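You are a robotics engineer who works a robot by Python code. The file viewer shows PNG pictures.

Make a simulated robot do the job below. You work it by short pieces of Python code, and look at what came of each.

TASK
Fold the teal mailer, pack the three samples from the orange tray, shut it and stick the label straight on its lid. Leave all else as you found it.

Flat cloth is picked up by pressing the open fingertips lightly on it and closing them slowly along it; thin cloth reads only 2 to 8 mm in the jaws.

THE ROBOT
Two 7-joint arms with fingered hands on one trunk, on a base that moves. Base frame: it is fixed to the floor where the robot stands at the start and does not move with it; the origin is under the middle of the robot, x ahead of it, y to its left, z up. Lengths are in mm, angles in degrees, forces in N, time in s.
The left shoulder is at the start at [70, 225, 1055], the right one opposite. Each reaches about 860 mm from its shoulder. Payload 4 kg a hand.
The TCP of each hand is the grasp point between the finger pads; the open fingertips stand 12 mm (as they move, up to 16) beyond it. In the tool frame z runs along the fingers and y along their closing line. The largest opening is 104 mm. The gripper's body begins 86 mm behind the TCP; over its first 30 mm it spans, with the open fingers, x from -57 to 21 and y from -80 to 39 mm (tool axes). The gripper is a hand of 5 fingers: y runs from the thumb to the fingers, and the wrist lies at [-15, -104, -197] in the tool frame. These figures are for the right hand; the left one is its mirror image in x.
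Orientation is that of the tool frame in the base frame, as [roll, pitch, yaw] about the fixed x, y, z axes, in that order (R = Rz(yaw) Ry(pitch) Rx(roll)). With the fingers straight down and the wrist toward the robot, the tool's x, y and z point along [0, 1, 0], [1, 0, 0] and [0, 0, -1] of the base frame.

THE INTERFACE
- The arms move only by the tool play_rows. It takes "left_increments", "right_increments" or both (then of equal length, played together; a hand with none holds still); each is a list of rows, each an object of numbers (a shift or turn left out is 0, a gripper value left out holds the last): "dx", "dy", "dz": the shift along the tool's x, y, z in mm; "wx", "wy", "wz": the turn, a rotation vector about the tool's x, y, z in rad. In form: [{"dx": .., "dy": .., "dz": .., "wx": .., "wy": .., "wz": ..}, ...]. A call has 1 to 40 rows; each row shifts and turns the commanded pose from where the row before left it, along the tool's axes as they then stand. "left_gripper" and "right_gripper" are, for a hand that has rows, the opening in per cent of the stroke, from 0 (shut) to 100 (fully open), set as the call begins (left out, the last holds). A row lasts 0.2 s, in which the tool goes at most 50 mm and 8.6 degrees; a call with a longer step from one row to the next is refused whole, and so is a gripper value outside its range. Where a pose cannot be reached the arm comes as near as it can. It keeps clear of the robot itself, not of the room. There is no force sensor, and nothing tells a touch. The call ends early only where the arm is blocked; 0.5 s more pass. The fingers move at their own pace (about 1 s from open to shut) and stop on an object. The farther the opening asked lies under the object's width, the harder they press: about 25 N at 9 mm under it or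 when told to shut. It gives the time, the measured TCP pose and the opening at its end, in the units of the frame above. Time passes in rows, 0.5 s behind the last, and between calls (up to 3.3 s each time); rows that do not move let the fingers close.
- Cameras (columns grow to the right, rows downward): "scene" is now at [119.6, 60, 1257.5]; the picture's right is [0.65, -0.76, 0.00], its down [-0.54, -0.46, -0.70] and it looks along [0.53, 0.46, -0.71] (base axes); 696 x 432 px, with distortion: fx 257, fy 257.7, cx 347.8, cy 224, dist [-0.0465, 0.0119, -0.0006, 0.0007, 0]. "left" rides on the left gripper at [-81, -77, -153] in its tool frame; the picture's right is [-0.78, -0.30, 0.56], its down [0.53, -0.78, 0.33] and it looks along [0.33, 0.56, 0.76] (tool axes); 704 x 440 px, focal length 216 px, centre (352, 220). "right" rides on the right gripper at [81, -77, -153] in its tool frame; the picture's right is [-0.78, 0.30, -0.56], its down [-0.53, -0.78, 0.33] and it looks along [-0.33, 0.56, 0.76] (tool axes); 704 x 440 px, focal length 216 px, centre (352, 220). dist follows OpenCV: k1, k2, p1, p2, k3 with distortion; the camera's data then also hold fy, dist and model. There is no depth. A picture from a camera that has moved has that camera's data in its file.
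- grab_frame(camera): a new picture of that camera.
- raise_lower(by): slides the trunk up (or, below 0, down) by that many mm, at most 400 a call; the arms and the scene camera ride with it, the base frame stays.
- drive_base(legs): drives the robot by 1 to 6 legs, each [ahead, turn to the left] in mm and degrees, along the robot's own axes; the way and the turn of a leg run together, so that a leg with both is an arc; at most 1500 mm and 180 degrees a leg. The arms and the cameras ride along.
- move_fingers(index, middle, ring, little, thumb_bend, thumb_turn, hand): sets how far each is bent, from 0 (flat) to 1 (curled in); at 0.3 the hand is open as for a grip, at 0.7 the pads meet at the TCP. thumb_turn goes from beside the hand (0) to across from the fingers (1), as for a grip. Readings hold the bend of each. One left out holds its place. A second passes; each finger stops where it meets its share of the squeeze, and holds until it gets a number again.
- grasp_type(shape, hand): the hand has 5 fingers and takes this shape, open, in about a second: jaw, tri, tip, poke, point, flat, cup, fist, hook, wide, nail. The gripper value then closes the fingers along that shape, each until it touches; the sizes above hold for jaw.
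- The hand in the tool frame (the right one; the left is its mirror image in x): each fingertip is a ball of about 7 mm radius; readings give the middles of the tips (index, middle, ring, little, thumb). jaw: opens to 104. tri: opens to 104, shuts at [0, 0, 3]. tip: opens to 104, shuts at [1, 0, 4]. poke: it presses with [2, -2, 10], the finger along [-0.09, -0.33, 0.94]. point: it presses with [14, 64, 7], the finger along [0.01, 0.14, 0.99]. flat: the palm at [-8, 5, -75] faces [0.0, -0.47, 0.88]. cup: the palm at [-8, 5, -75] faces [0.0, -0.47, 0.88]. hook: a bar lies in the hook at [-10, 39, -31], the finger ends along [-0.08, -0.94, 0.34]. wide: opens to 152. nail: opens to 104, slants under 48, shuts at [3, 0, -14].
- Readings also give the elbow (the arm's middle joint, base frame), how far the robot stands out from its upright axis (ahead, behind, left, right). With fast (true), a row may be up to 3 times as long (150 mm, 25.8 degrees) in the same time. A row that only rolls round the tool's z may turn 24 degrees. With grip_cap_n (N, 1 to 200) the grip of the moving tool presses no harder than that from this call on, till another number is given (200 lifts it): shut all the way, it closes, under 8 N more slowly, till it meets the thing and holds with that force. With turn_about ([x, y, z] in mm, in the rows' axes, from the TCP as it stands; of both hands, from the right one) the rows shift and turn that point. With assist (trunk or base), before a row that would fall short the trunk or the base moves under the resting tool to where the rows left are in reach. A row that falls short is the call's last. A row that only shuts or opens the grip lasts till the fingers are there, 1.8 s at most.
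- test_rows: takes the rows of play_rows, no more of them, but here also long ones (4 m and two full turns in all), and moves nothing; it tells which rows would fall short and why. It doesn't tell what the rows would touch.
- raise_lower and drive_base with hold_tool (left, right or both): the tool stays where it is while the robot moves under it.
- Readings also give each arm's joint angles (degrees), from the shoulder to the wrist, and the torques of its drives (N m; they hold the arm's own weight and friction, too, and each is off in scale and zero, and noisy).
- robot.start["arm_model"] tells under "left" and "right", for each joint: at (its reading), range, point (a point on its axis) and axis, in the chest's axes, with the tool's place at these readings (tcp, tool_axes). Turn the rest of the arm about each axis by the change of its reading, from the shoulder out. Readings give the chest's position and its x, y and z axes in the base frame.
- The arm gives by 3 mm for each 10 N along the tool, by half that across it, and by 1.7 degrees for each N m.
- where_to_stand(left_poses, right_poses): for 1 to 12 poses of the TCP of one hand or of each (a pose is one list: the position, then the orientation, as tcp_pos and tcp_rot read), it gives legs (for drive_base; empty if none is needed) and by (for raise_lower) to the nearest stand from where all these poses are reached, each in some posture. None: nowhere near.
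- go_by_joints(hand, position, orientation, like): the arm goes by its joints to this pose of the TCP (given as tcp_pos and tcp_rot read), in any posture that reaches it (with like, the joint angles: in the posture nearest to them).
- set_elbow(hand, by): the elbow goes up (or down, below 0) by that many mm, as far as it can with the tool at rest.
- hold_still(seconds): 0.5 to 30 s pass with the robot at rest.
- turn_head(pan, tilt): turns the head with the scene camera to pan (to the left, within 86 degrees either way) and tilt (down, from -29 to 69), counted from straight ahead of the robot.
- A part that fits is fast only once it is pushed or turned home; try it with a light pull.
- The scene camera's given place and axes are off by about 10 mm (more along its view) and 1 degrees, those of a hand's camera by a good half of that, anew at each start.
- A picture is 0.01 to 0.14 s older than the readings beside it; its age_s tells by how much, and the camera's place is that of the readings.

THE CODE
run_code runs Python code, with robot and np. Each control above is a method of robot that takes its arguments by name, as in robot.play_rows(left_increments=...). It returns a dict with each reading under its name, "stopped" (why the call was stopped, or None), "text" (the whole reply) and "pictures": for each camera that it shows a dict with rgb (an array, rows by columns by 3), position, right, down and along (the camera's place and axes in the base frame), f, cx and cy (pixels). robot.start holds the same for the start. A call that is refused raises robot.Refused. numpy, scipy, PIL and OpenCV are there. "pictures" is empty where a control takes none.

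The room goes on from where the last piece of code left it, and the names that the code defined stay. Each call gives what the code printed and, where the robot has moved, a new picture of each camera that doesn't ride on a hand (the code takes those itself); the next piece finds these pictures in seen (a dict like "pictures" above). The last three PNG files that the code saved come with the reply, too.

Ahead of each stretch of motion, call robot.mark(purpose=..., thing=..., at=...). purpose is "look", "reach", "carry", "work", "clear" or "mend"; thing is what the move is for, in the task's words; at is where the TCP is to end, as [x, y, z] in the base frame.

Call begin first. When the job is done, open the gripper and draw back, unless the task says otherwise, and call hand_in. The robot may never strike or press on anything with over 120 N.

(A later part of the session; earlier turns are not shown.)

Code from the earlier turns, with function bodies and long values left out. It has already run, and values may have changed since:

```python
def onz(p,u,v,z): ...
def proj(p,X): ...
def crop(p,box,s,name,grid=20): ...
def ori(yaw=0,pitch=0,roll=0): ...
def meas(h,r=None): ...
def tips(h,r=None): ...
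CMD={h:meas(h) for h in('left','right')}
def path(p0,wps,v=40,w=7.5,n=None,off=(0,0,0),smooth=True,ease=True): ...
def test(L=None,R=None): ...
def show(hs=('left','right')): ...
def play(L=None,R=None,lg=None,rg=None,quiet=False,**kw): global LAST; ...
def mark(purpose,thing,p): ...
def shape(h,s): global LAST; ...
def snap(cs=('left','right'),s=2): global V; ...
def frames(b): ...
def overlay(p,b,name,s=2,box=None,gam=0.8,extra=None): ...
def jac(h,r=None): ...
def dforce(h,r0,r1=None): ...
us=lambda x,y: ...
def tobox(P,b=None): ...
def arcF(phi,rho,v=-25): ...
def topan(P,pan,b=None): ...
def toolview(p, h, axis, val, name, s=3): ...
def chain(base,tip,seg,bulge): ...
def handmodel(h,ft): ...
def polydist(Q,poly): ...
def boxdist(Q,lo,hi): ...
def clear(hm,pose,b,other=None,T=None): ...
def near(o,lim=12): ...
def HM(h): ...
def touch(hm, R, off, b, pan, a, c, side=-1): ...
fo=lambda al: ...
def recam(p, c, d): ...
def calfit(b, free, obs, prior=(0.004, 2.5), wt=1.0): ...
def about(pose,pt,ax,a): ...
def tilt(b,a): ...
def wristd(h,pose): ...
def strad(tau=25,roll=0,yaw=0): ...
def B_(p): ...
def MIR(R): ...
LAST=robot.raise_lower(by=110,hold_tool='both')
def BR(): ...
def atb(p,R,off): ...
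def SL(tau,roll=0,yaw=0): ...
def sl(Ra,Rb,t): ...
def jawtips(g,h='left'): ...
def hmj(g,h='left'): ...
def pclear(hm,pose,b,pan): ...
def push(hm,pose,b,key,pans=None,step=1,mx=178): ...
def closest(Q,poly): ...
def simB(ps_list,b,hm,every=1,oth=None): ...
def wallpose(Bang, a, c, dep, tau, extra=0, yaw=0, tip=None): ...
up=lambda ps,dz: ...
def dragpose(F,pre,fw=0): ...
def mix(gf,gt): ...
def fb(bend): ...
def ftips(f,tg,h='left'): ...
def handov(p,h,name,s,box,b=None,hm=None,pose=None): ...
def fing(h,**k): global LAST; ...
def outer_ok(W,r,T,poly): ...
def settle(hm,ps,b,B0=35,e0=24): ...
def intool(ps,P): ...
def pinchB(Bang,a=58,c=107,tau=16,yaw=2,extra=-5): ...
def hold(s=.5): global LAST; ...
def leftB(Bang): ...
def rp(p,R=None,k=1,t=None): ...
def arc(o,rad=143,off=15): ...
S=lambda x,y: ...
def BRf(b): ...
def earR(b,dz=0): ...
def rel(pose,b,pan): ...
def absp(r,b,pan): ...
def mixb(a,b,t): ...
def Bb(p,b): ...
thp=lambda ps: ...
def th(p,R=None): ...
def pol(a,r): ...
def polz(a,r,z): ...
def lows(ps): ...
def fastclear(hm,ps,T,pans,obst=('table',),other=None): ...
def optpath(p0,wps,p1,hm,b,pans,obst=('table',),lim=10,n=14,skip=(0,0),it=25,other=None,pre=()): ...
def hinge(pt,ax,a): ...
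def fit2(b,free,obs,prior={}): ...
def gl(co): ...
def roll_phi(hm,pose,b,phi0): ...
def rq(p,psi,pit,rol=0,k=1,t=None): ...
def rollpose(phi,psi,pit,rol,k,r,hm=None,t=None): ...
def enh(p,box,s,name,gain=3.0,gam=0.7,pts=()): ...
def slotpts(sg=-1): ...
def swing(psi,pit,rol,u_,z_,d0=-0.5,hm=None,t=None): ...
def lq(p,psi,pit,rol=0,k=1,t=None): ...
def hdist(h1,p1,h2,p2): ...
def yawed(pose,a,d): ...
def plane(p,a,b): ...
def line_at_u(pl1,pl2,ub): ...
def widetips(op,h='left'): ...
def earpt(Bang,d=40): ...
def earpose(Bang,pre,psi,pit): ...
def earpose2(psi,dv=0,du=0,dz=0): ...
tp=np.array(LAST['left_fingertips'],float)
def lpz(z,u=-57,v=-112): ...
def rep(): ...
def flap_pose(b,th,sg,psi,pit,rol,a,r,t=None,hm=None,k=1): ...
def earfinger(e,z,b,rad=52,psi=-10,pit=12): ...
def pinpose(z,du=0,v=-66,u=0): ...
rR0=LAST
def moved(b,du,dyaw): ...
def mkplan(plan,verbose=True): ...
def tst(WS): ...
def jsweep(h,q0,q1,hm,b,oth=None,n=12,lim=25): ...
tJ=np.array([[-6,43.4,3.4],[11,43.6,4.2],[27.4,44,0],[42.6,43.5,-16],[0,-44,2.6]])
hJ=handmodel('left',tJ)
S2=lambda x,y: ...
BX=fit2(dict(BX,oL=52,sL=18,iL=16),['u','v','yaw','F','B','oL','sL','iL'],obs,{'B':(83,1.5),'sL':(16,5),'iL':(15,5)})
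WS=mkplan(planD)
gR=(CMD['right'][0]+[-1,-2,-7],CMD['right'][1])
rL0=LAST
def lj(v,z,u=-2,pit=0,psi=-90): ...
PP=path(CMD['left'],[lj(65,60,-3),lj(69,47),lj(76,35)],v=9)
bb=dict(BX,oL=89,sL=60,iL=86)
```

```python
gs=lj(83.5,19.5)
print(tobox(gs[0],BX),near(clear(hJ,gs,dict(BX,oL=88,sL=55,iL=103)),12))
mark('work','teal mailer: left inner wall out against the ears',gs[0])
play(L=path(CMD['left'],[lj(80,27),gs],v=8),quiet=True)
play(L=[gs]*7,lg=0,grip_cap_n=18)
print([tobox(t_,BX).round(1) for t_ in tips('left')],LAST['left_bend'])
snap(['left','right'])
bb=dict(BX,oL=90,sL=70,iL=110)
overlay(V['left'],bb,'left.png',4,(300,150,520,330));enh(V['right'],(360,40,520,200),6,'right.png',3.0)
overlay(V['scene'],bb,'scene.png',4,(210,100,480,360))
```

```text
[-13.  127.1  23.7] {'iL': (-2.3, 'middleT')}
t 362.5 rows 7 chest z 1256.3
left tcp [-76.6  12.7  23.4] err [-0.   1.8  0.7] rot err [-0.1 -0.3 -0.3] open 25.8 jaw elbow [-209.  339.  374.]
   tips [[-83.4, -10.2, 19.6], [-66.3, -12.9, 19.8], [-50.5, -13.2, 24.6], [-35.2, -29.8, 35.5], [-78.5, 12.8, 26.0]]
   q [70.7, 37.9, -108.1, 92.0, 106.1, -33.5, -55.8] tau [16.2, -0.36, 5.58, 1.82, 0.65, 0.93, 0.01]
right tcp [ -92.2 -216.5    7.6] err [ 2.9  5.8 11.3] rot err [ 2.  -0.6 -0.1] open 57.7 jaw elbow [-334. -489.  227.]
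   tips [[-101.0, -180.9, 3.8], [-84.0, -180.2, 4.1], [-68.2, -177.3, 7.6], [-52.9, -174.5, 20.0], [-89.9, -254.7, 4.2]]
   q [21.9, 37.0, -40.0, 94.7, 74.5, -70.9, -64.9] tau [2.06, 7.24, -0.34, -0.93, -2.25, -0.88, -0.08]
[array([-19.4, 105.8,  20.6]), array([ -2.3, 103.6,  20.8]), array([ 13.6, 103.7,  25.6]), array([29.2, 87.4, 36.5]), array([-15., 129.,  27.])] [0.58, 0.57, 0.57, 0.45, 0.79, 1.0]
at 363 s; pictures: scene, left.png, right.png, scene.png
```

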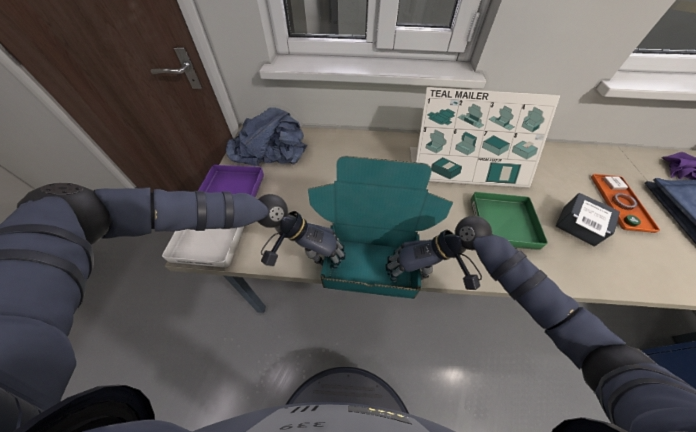

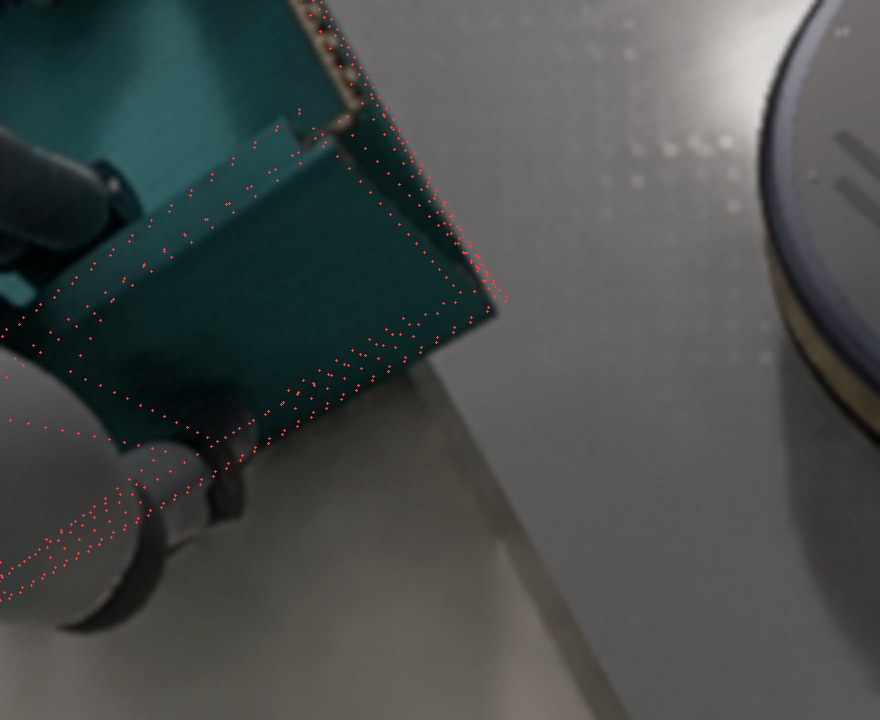

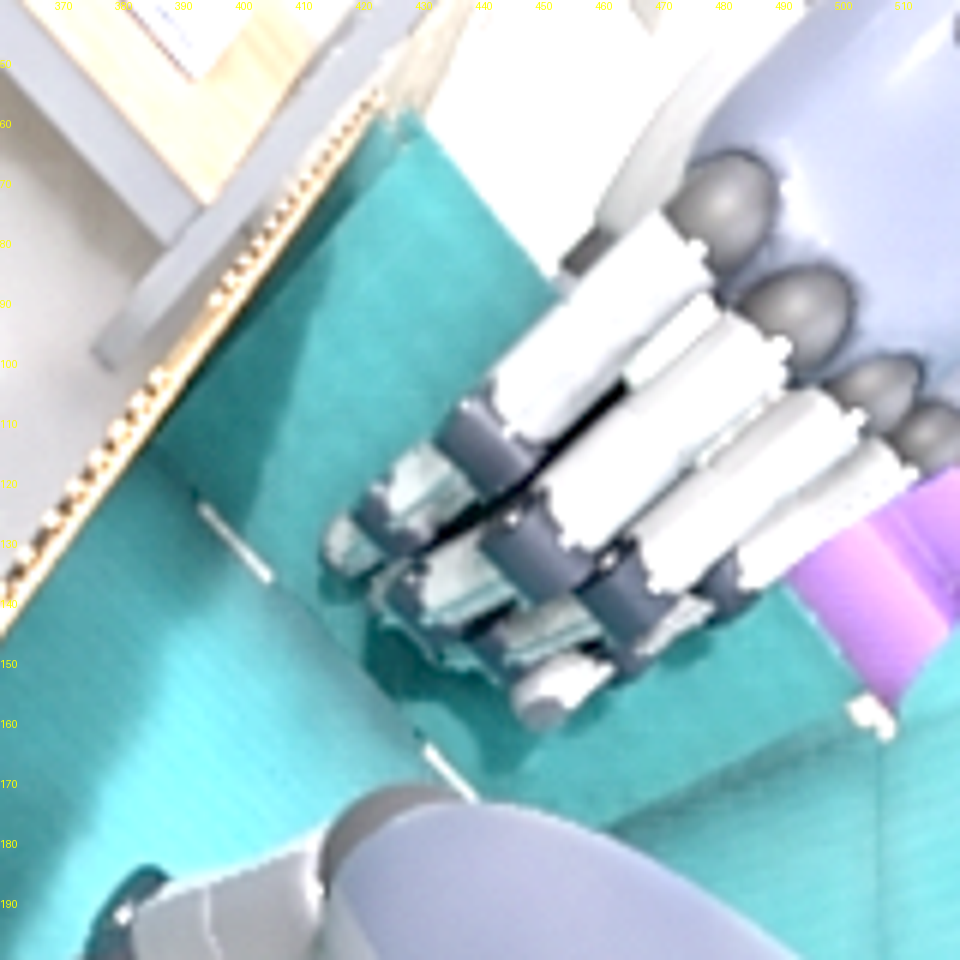

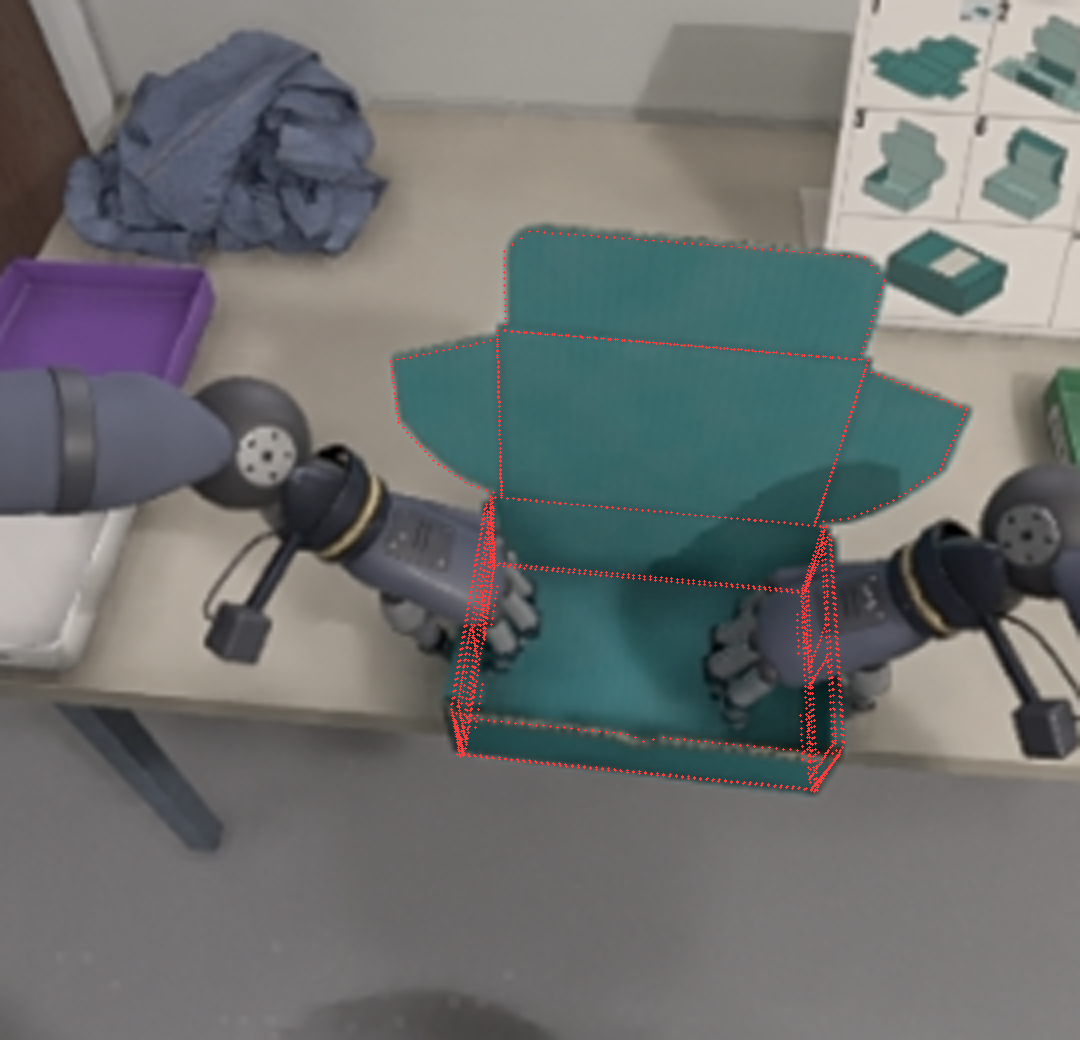

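```python
snap(['left','right'])
enh(V['right'],(380,110,450,180),14,'a.png',2.0)
enh(V['left'],(340,160,440,240),10,'b.png',3.0)
pts=[(B_((u_,v_,0)),'red') for u_ in(-57,-23,23,57) for v_ in (111,116)]
enh(V['right'],(380,110,450,180),14,'c.png',2.0,pts=pts)
```

```text
at 363 s; pictures: a.png, b.png, c.png
```

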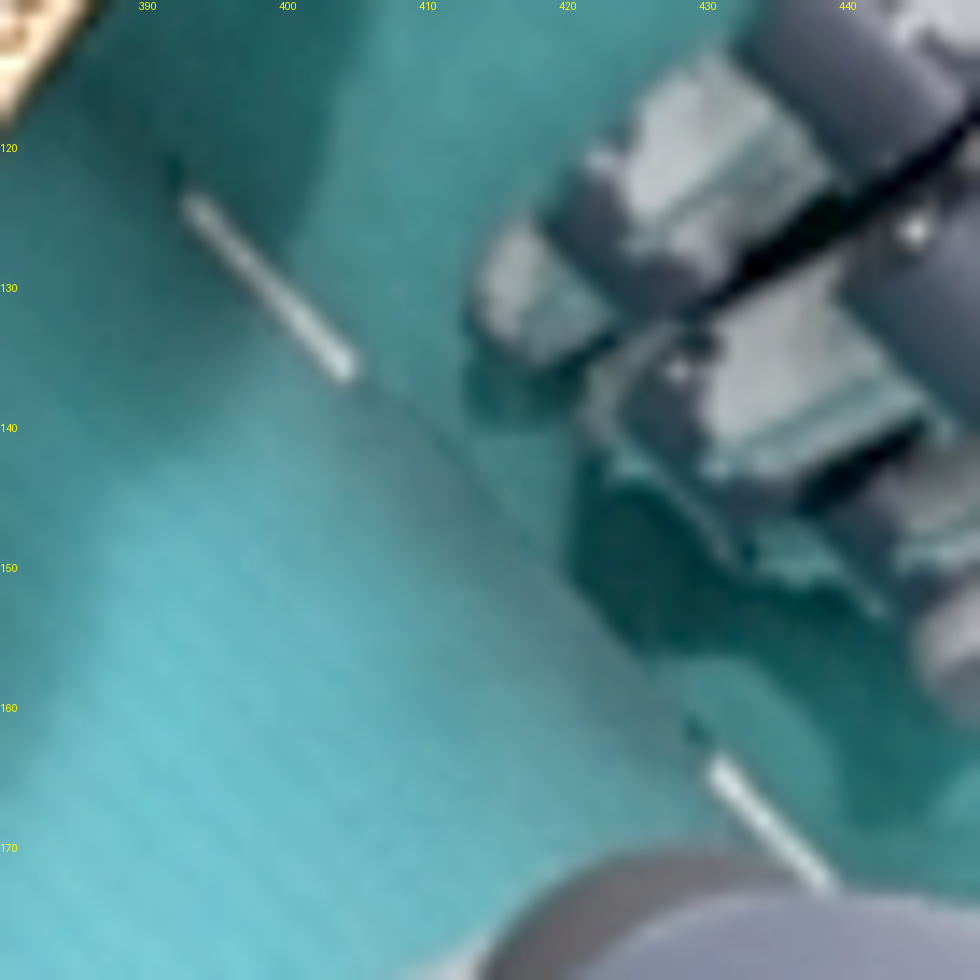

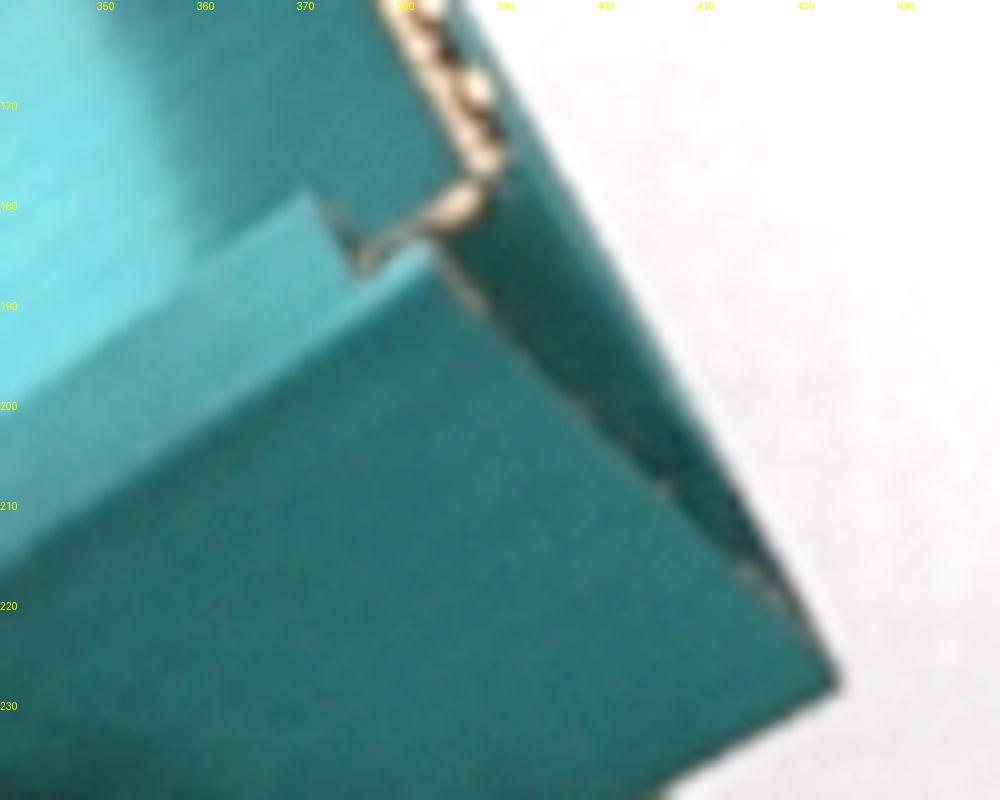

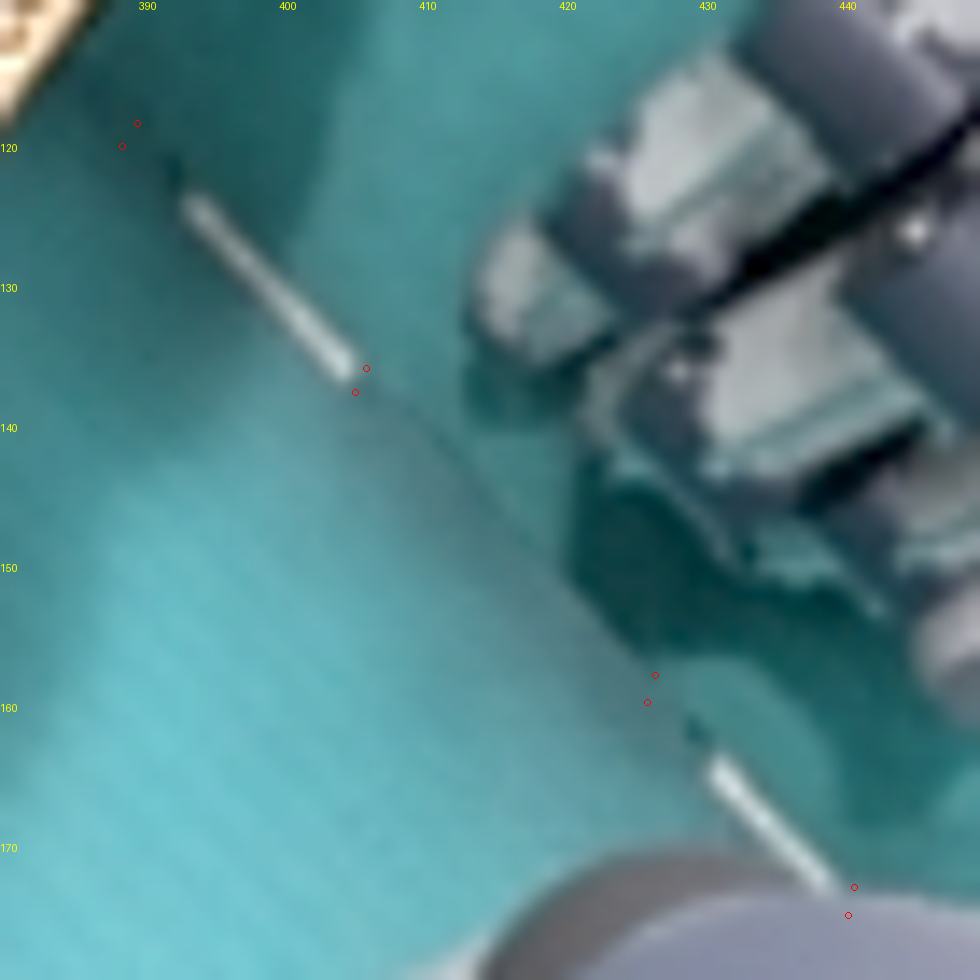

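```python
sc=V['scene']
crop(sc,(540,150,696,270),8,'a.png')
for nm_,q,z in [('tray bl',(592,175),20),('tray br',(620,178),20),('tray fr',(659,230),20),('tray fl',(626,229),20),('white',(616,183),25),('ring',(624,199),20),('tin',(632,220),20),('label c',(594,216),70)]:
    print(nm_,onz(sc,*q,z).round())
print([k for k in LAST.keys()]); print(LAST['text'][-900:])
```

```text
tray bl [ 361. -932.   20.]
tray br [  355. -1034.    20.]
tray fr [  121. -1031.    20.]
tray fl [ 116. -924.   20.]
white [ 321. -996.   25.]
ring [ 248. -990.   20.]
tin [ 155. -965.   20.]
label c [ 118. -783.   70.]
['stopped', 'text', 'time_s', 'left_tcp_pos', 'left_tcp_rot', 'left_opening', 'left_shape', 'left_bend', 'left_fingertips', 'left_joint angles', 'left_joint torques', 'left_elbow', 'right_tcp_pos', 'right_tcp_rot', 'right_opening', 'right_shape', 'right_bend', 'right_fingertips', 'right_joint angles', 'right_joint torques', 'right_elbow', "left joints allow a turn about the tool's z of", 'trunk travel left (down, up)', 'robot x, y, heading', 'stands out', 'chest position', 'chest axes', 'head pan, tilt', 'pictures']
55.8]
left_joint torques: [16.2, -0.36, 5.58, 1.82, 0.65, 0.93, 0.01]
left_elbow: [280.3, 638.7, 1159.9]
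right_tcp_pos: [552.4, 140.8, 793.7]
right_tcp_rot: [180.0, 0.7, -159.2]
right_opening: 57.7
right_shape: jaw
right_bend: [0.48, 0.48, 0.48, 0.48, 0.47, 1.0]
right_fingertips: [[6.3, 36.1, 3.7], [-10.7, 35.6, 3.6], [-26.7, 37.4, 0.3], [-42.3, 39.1, -11.9], [0.4, -38.3, 3.4]]
right_joint angles: [21.9, 37.0, -40.0, 94.7, 74.5, -70.9, -64.9]
right_joint torques: [2.06, 7.24, -0.34, -0.93, -2.25, -0.88, -0.08]
right_elbow: [399.9, -189.7, 1013.3]
left joints allow a turn about the tool's z of: [150.0, -10.0]
trunk travel left (down, up): [-751.0, 189.0]
robot x, y, heading: [96.0, 148.5, 17.8]
stands out: [526.0, 270.0, 490.0, 494.0]
chest position: [95.7, 147.9, 1256.3]
chest axes: [[0.9512, 0.3087, 0.0015], [-0.3087, 0.9512, -0.0009], [-0.0017, 0.0003, 1.0]]
head pan, tilt: [2.9, 55.0]
at 363 s; pictures: a.png
```

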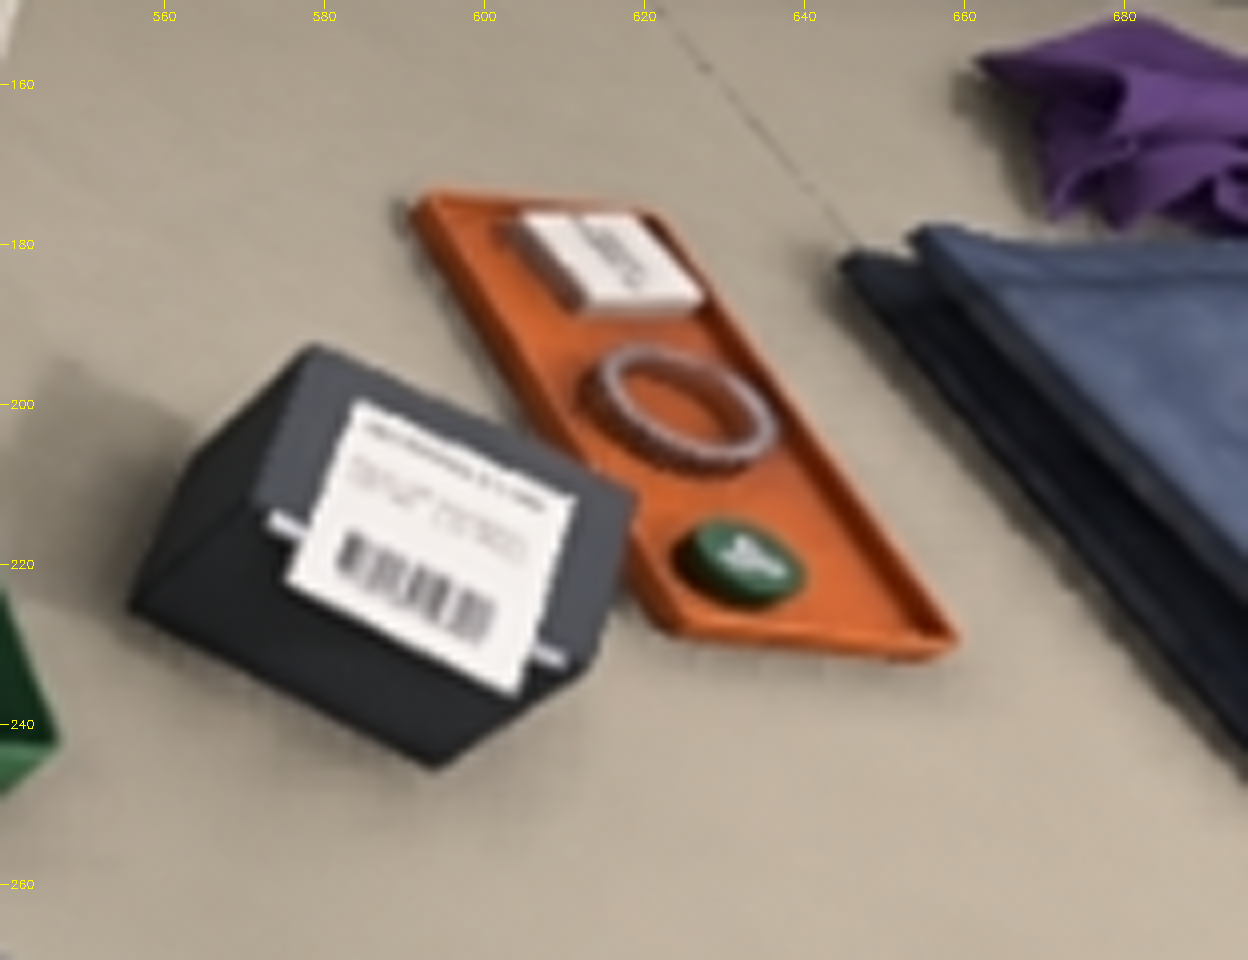

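```python
BX.update(oL=90,sL=70,iL=110,eFL=90,eBL=90)
mR=meas('right')
rlift=(B_((-22,-92,104)),BR()@ori(84,0,0))
Rp=path(CMD['right'],[(mR[0]+[0,0,6],CMD['right'][1])],n=2)+path((mR[0]+[0,0,6],CMD['right'][1]),[(mR[0]+[0,0,60],CMD['right'][1]),rlift],v=30)
for p in Rp[1:]: print(near(clear(HM('right'),p,BX),10))
mark('clear','teal mailer: floor',rlift[0])
play(L=[CMD['left']]*len(Rp),R=Rp,lg=0,grip_cap_n=23)
print([tobox(t_,BX).round(1) for t_ in tips('left')],LAST['left_bend'])
snap(['left','right'])
c=proj(V['right'],B_((0,113,0)))[0].round().astype(int);print(c)
enh(V['right'],(c[0]-40,c[1]-40,c[0]+40,c[1]+40),12,'a.png',2.0)
overlay(V['scene'],BX,'scene.png',4,(210,100,480,360))
```

```text
{'base': (2.6, 'indexT'), 'oR': (4.5, 'thumb1'), 'sR': (4.5, 'thumb1'), 'table': (5.1, 'indexT')}
{'oR': (9.8, 'thumbT')}
{'oR': (9.8, 'thumbT')}
{'oR': (9.2, 'thumbT'), 'sR': (9.2, 'thumbT')}
{}
{}
t 365.2 rows 7 chest z 1255.1
left tcp [-76.9  10.8  23.4] err [-0.4 -0.1  0.7] rot err [-0.2 -0.2 -0.4] open 22.7 jaw elbow [-209.  339.  374.]
   tips [[-82.9, -8.9, 19.9], [-66.2, -11.5, 20.2], [-49.0, -11.9, 22.9], [-35.6, -31.7, 35.5], [-78.7, 8.5, 26.3]]
   q [70.7, 38.0, -108.0, 92.3, 106.1, -33.4, -55.7] tau [16.91, 1.79, 4.93, 1.09, 0.19, 0.76, 0.06]
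right tcp [ -89.6 -207.4  101.9] err [ 0.9  0.5 -1.1] rot err [ 0.2 -0.1  0.3] open 58.3 jaw elbow [-324. -508.  243.]
   tips [[-91.4, -170.8, 98.3], [-73.7, -172.1, 97.9], [-58.5, -173.6, 101.8], [-42.9, -173.8, 114.0], [-94.6, -245.4, 98.4]]
   q [24.4, 40.6, -35.4, 110.0, 72.1, -74.8, -41.5] tau [9.82, 4.35, 5.62, 3.79, 0.42, 0.69, 0.06]
[array([-18.9, 107.2,  20.9]), array([ -2.1, 104.9,  21.2]), array([ 15. , 104.9,  23.9]), array([28.9, 85.5, 36.5]), array([-15.1, 124.7,  27.3])] [0.59, 0.59, 0.59, 0.45, 0.8, 1.0]
[356 166]
at 365 s; pictures: scene, right.png, a.png, scene.png
```

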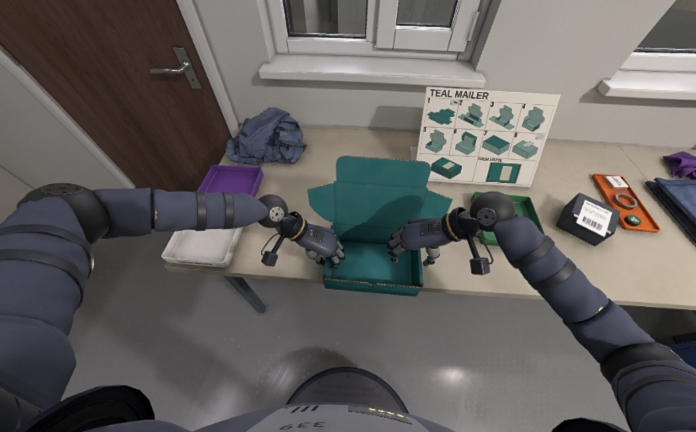

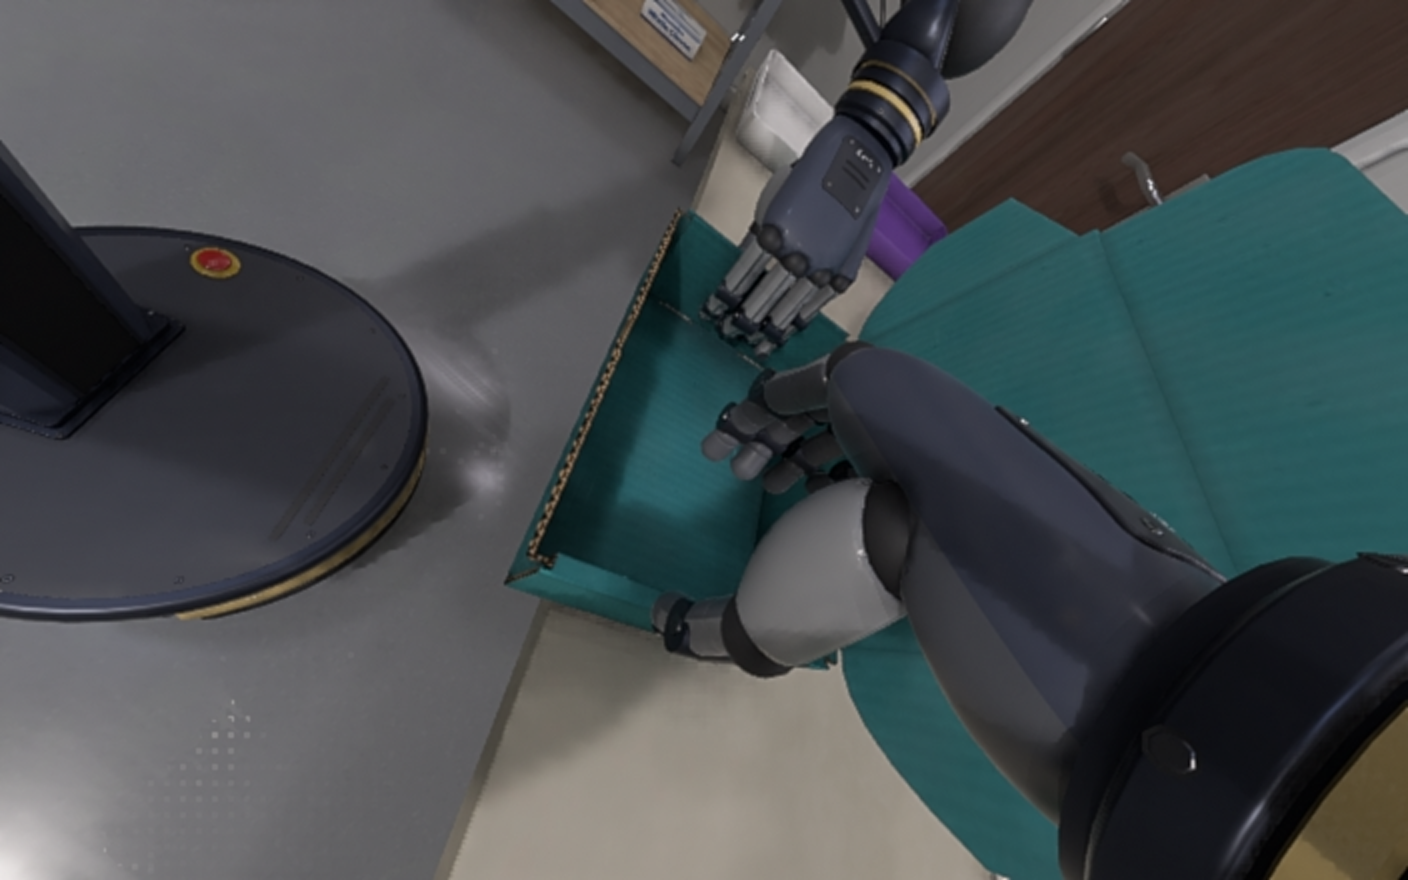

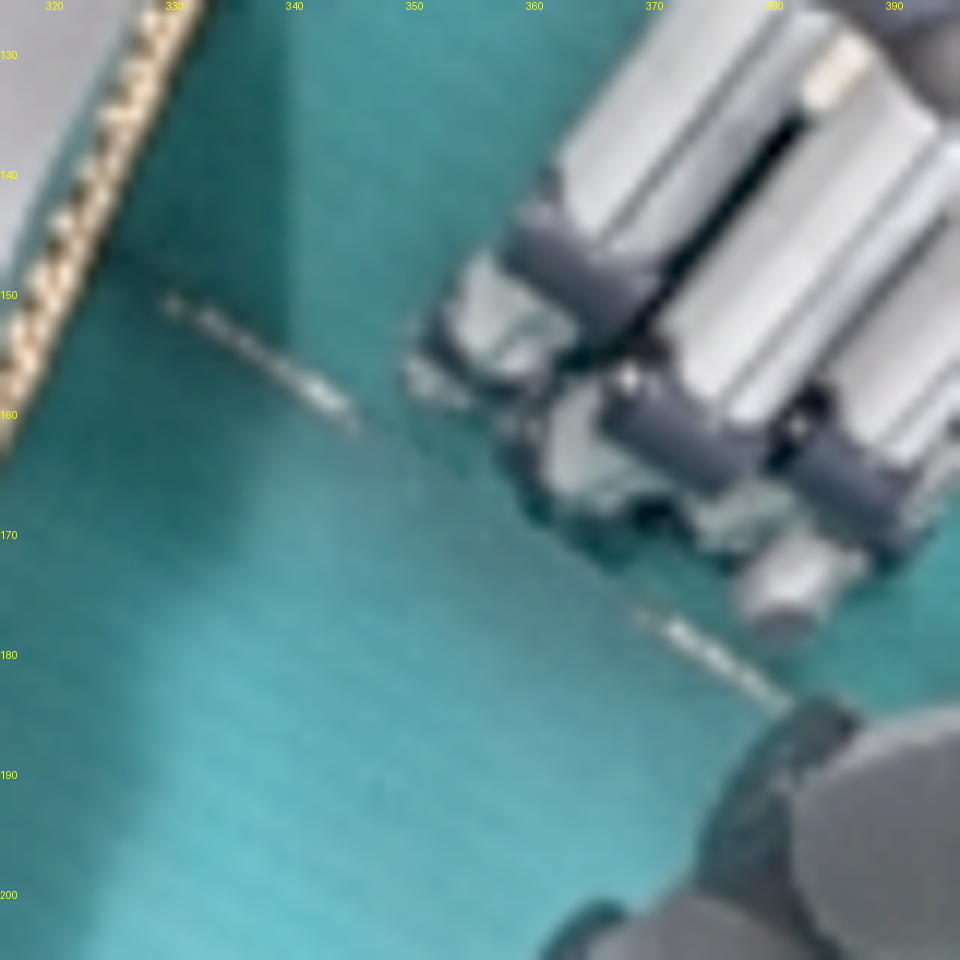

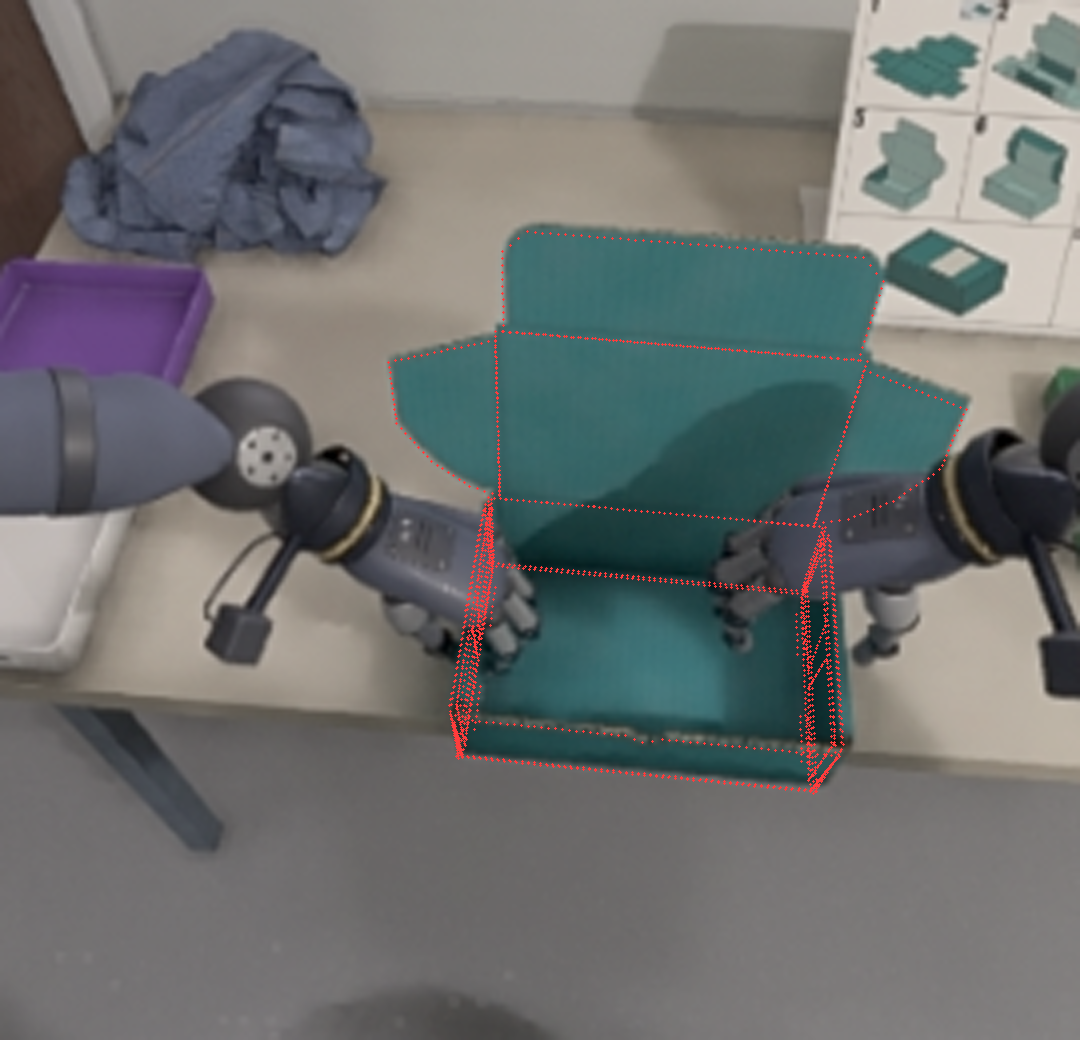

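```python
B3=dict(BX,u=10.,v=-240.,yaw=0.)
T0=frames(BX)['base'];T1=frames(B3)['base'];Td=T1@np.linalg.inv(T0)
gL=(Td[:3,:3]@CMD['left'][0]+Td[:3,3],Td[:3,:3]@CMD['left'][1])
tpR=tp*np.array([-1,1,1]);hpR=handmodel('right',tpR)
def inb(b,p): return (frames(b)['base']@np.r_[p,1.])[:3]
Rh=ori(15,28);preR=(inb(B3,(-100,70,132))-Rh@tpR[0],Rh)
n_=11
Lp=path(CMD['left'],[gL],n=n_)
Rp=path(CMD['right'],[(np.array([-115,-205,125.]),sl(CMD['right'][1],Rh,.45)),preR],n=n_)
hL=HM('left');hRj=HM('right')
for a_,b_ in zip(Lp,Rp):
    s_=np.linalg.norm(a_[0]-CMD['left'][0])/np.linalg.norm(gL[0]-CMD['left'][0]);bb={k:BX[k]+(B3[k]-BX[k])*s_ for k in BX}
    print(round(s_,2),near(clear(hRj,b_,bb,(hL,a_)),30))
test(Lp,Rp)
```

```text
0.06 {'eFR': (22.3, 'thumbT'), 'oR': (19.0, 'thumbT'), 'sR': (19.0, 'thumbT'), 'iR': (20.1, 'thumbT')}
0.16 {'eFR': (27.4, 'thumbT'), 'oR': (25.0, 'thumbT'), 'sR': (23.1, 'thumbT'), 'iR': (23.1, 'thumbT')}
0.26 {'F': (28.5, 'thumbT')}
0.36 {}
0.46 {}
0.56 {}
0.66 {}
0.76 {}
0.86 {}
0.96 {}
1.0 {}
11 rows: every row is in reach
left fingertips at the last pose, as now bent (base frame): [[608.0, 243.0, 808.0], [624.0, 247.0, 808.0], [641.0, 251.0, 811.0], [659.0, 237.0, 823.0], [606.0, 261.0, 814.0]]
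right fingertips at the last pose, as now bent (base frame): [[567.0, 207.0, 934.0], [577.0, 193.0, 934.0], [584.0, 178.0, 938.0], [589.0, 163.0, 949.0], [515.0, 167.0, 900.0]]
at 365 s; pictures: scene
```

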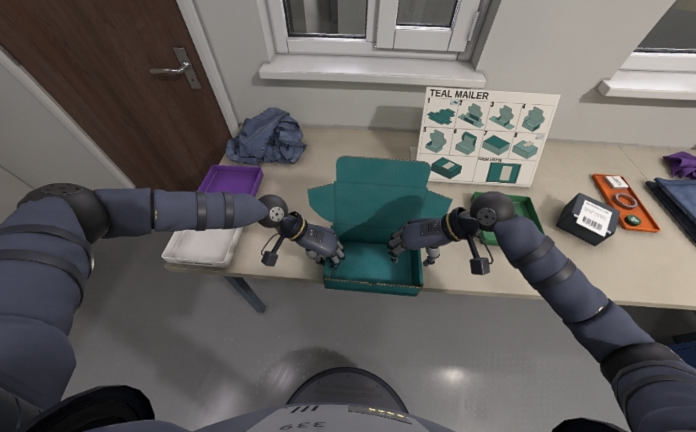

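```python
mark('carry','teal mailer',gL[0])
play(L=Lp,R=Rp,rg=0,quiet=True)
shape('right','poke');show()
BX=dict(B3)
print([tobox(t_,BX).round(1) for t_ in tips('left')])
snap(['left','right'])
overlay(V['scene'],BX,'scene.png',4,(270,80,540,320))
overlay(V['right'],BX,'right.png',2);overlay(V['left'],BX,'left.png',2)
```

```text
right poke [[2.3, 4.4, 4.9], [-10.2, -3.1, -42.5], [-24.6, -7.5, -52.1], [-39.5, -9.3, -54.9], [11.1, 1.1, -38.6]] [0.68, 0.9, 0.93, 0.92, 1.0, 0.93] 0.0
left tcp [  -3.9 -113.    25.2] err [-0.9 -0.1  2.5] rot err [-0.1  0.  -0.5] open 19.4 jaw elbow [-158.  218.  349.]
   tips [[-10.2, -134.8, 20.7], [7.4, -135.1, 21.9], [24.6, -133.3, 24.6], [38.4, -154.6, 37.1], [-5.5, -116.0, 26.7]]
   q [69.1, 14.5, -102.6, 67.5, 109.3, -38.6, -54.2] tau [19.33, -0.95, 4.87, 0.7, 0.3, 0.62, 0.0]
right tcp [ -90.  -172.1  134.1] err [0.5 0.4 0.4] rot err [-0.4  0.2 -0.2] open 0.0 poke elbow [-528. -360.  152.]
   tips [[-84.6, -168.3, 131.8], [-109.2, -187.5, 170.3], [-113.6, -203.6, 176.9], [-112.6, -218.7, 178.6], [-109.3, -165.5, 168.7]]
   q [-17.3, 10.9, -20.9, 133.7, -9.3, -50.1, 13.1] tau [2.45, 0.33, 0.97, 6.58, -0.39, 0.96, 0.11]
[array([-20.2, 105.2,  21.7]), array([ -2.6, 104.9,  22.9]), array([ 14.6, 106.7,  25.6]), array([28.4, 85.4, 38.1]), array([-15.5, 124. ,  27.7])]
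at 369 s; pictures: scene, scene.png, right.png, left.png
```

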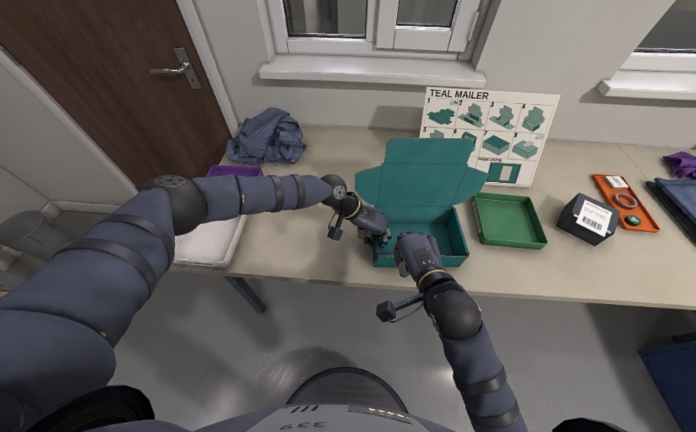

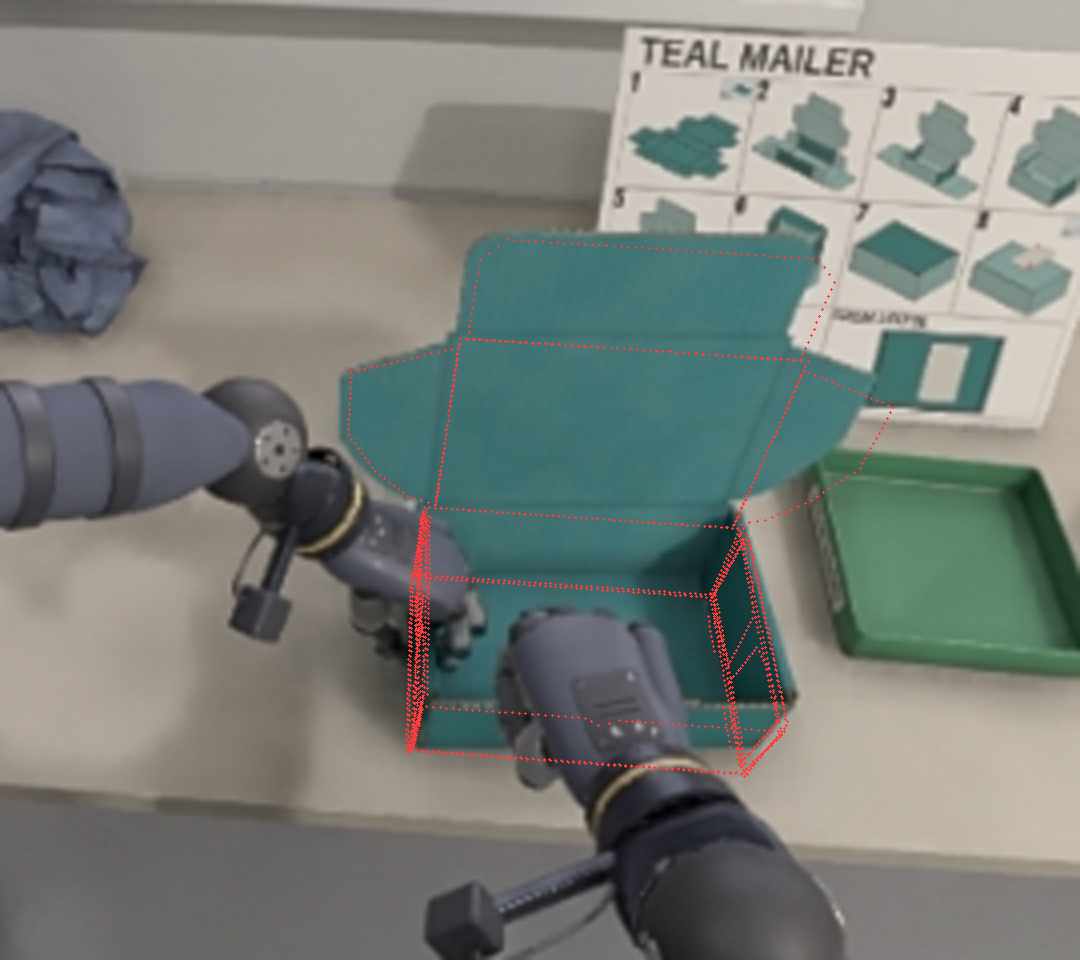

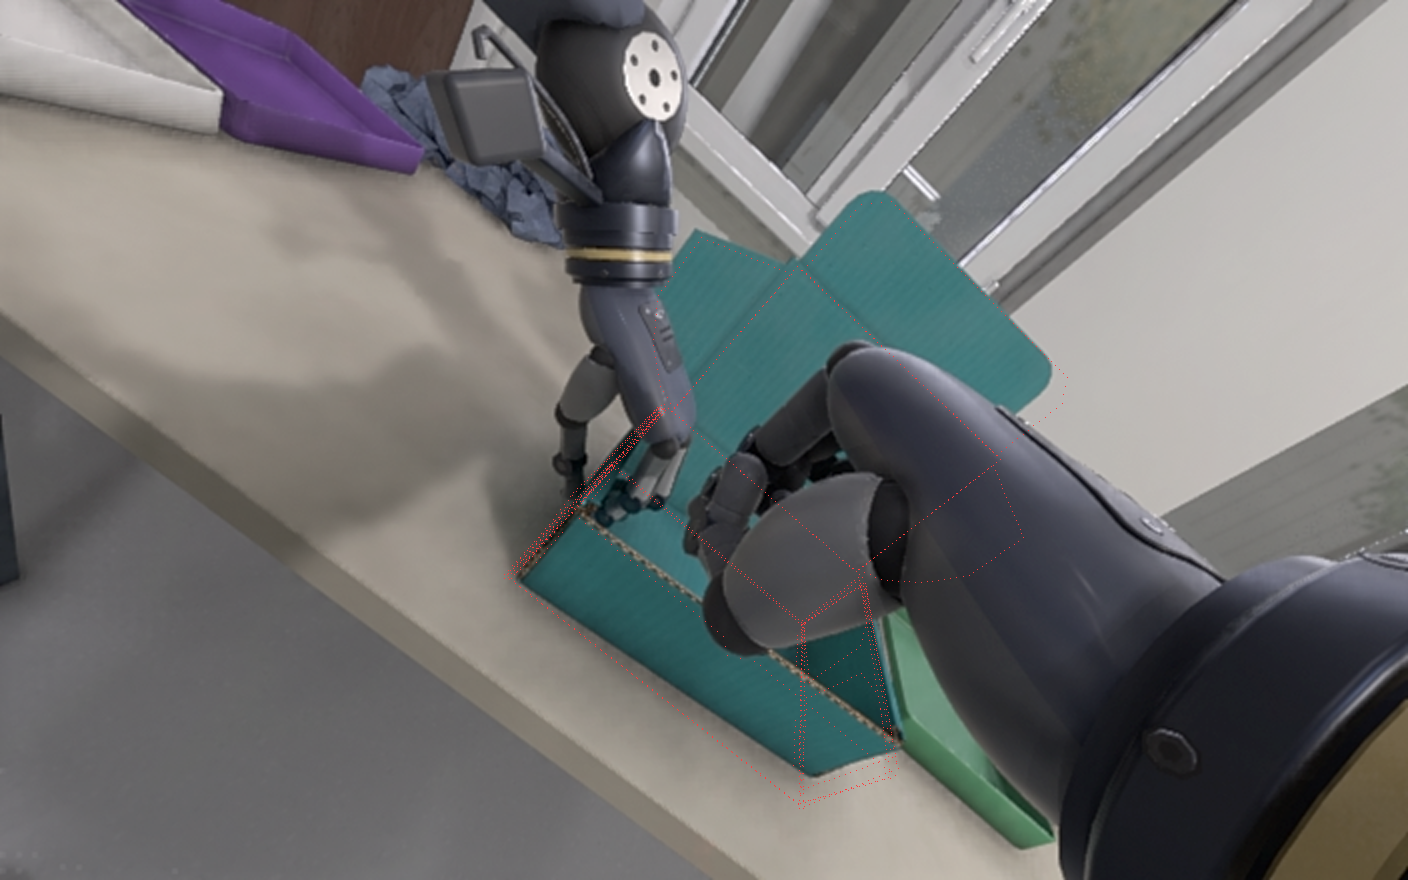

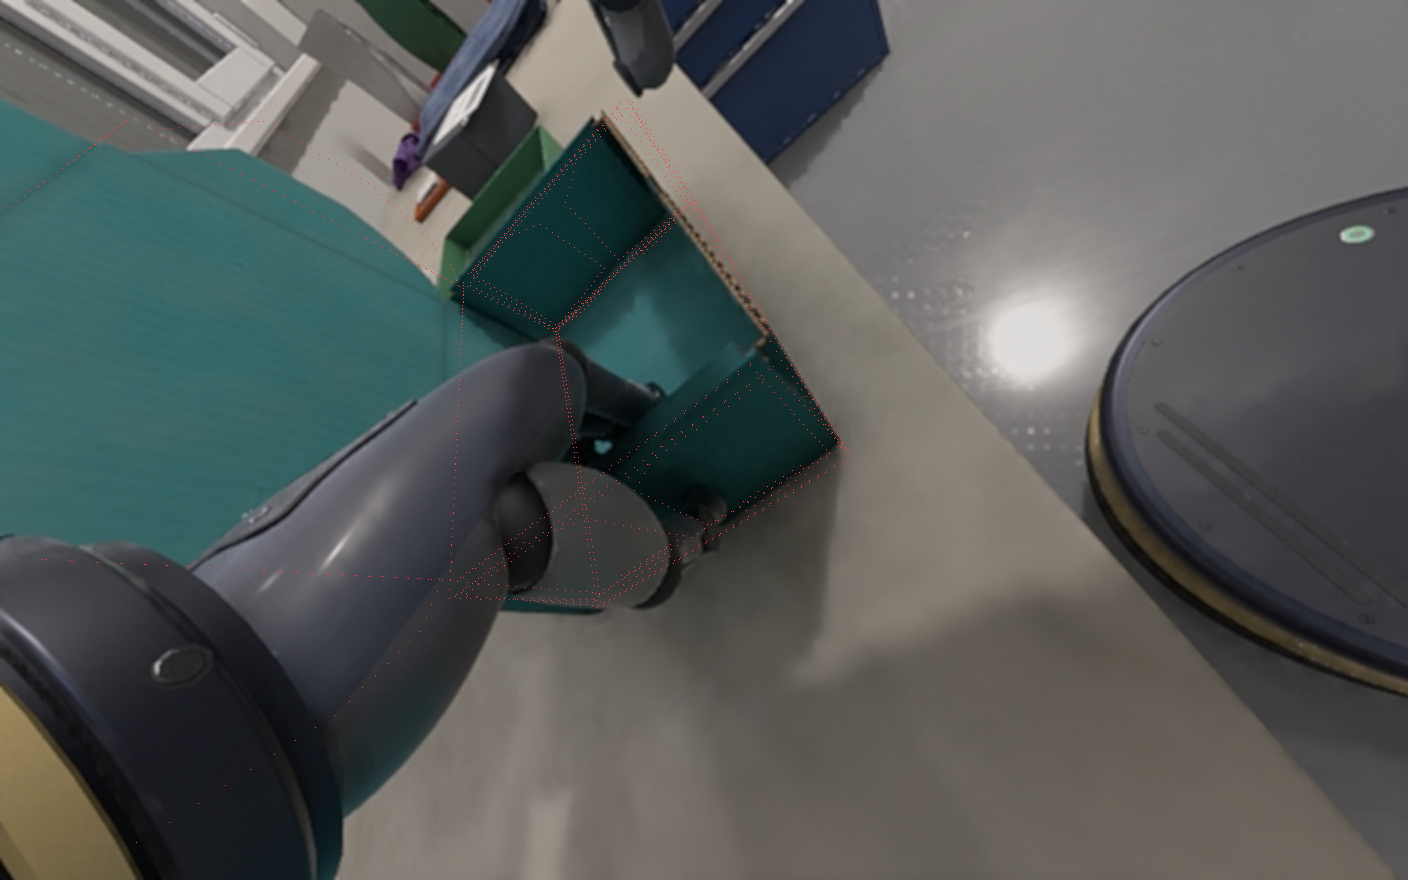

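```python
import linecache, inspect
snap([])
overlay(V['scene'],BX,'s.png',4,(210,80,480,320))
overlay(V['left'],BX,'l.png',2)
overlay(V['right'],BX,'r.png',2)
```

```text
at 369 s; pictures: s.png, l.png, r.png
```

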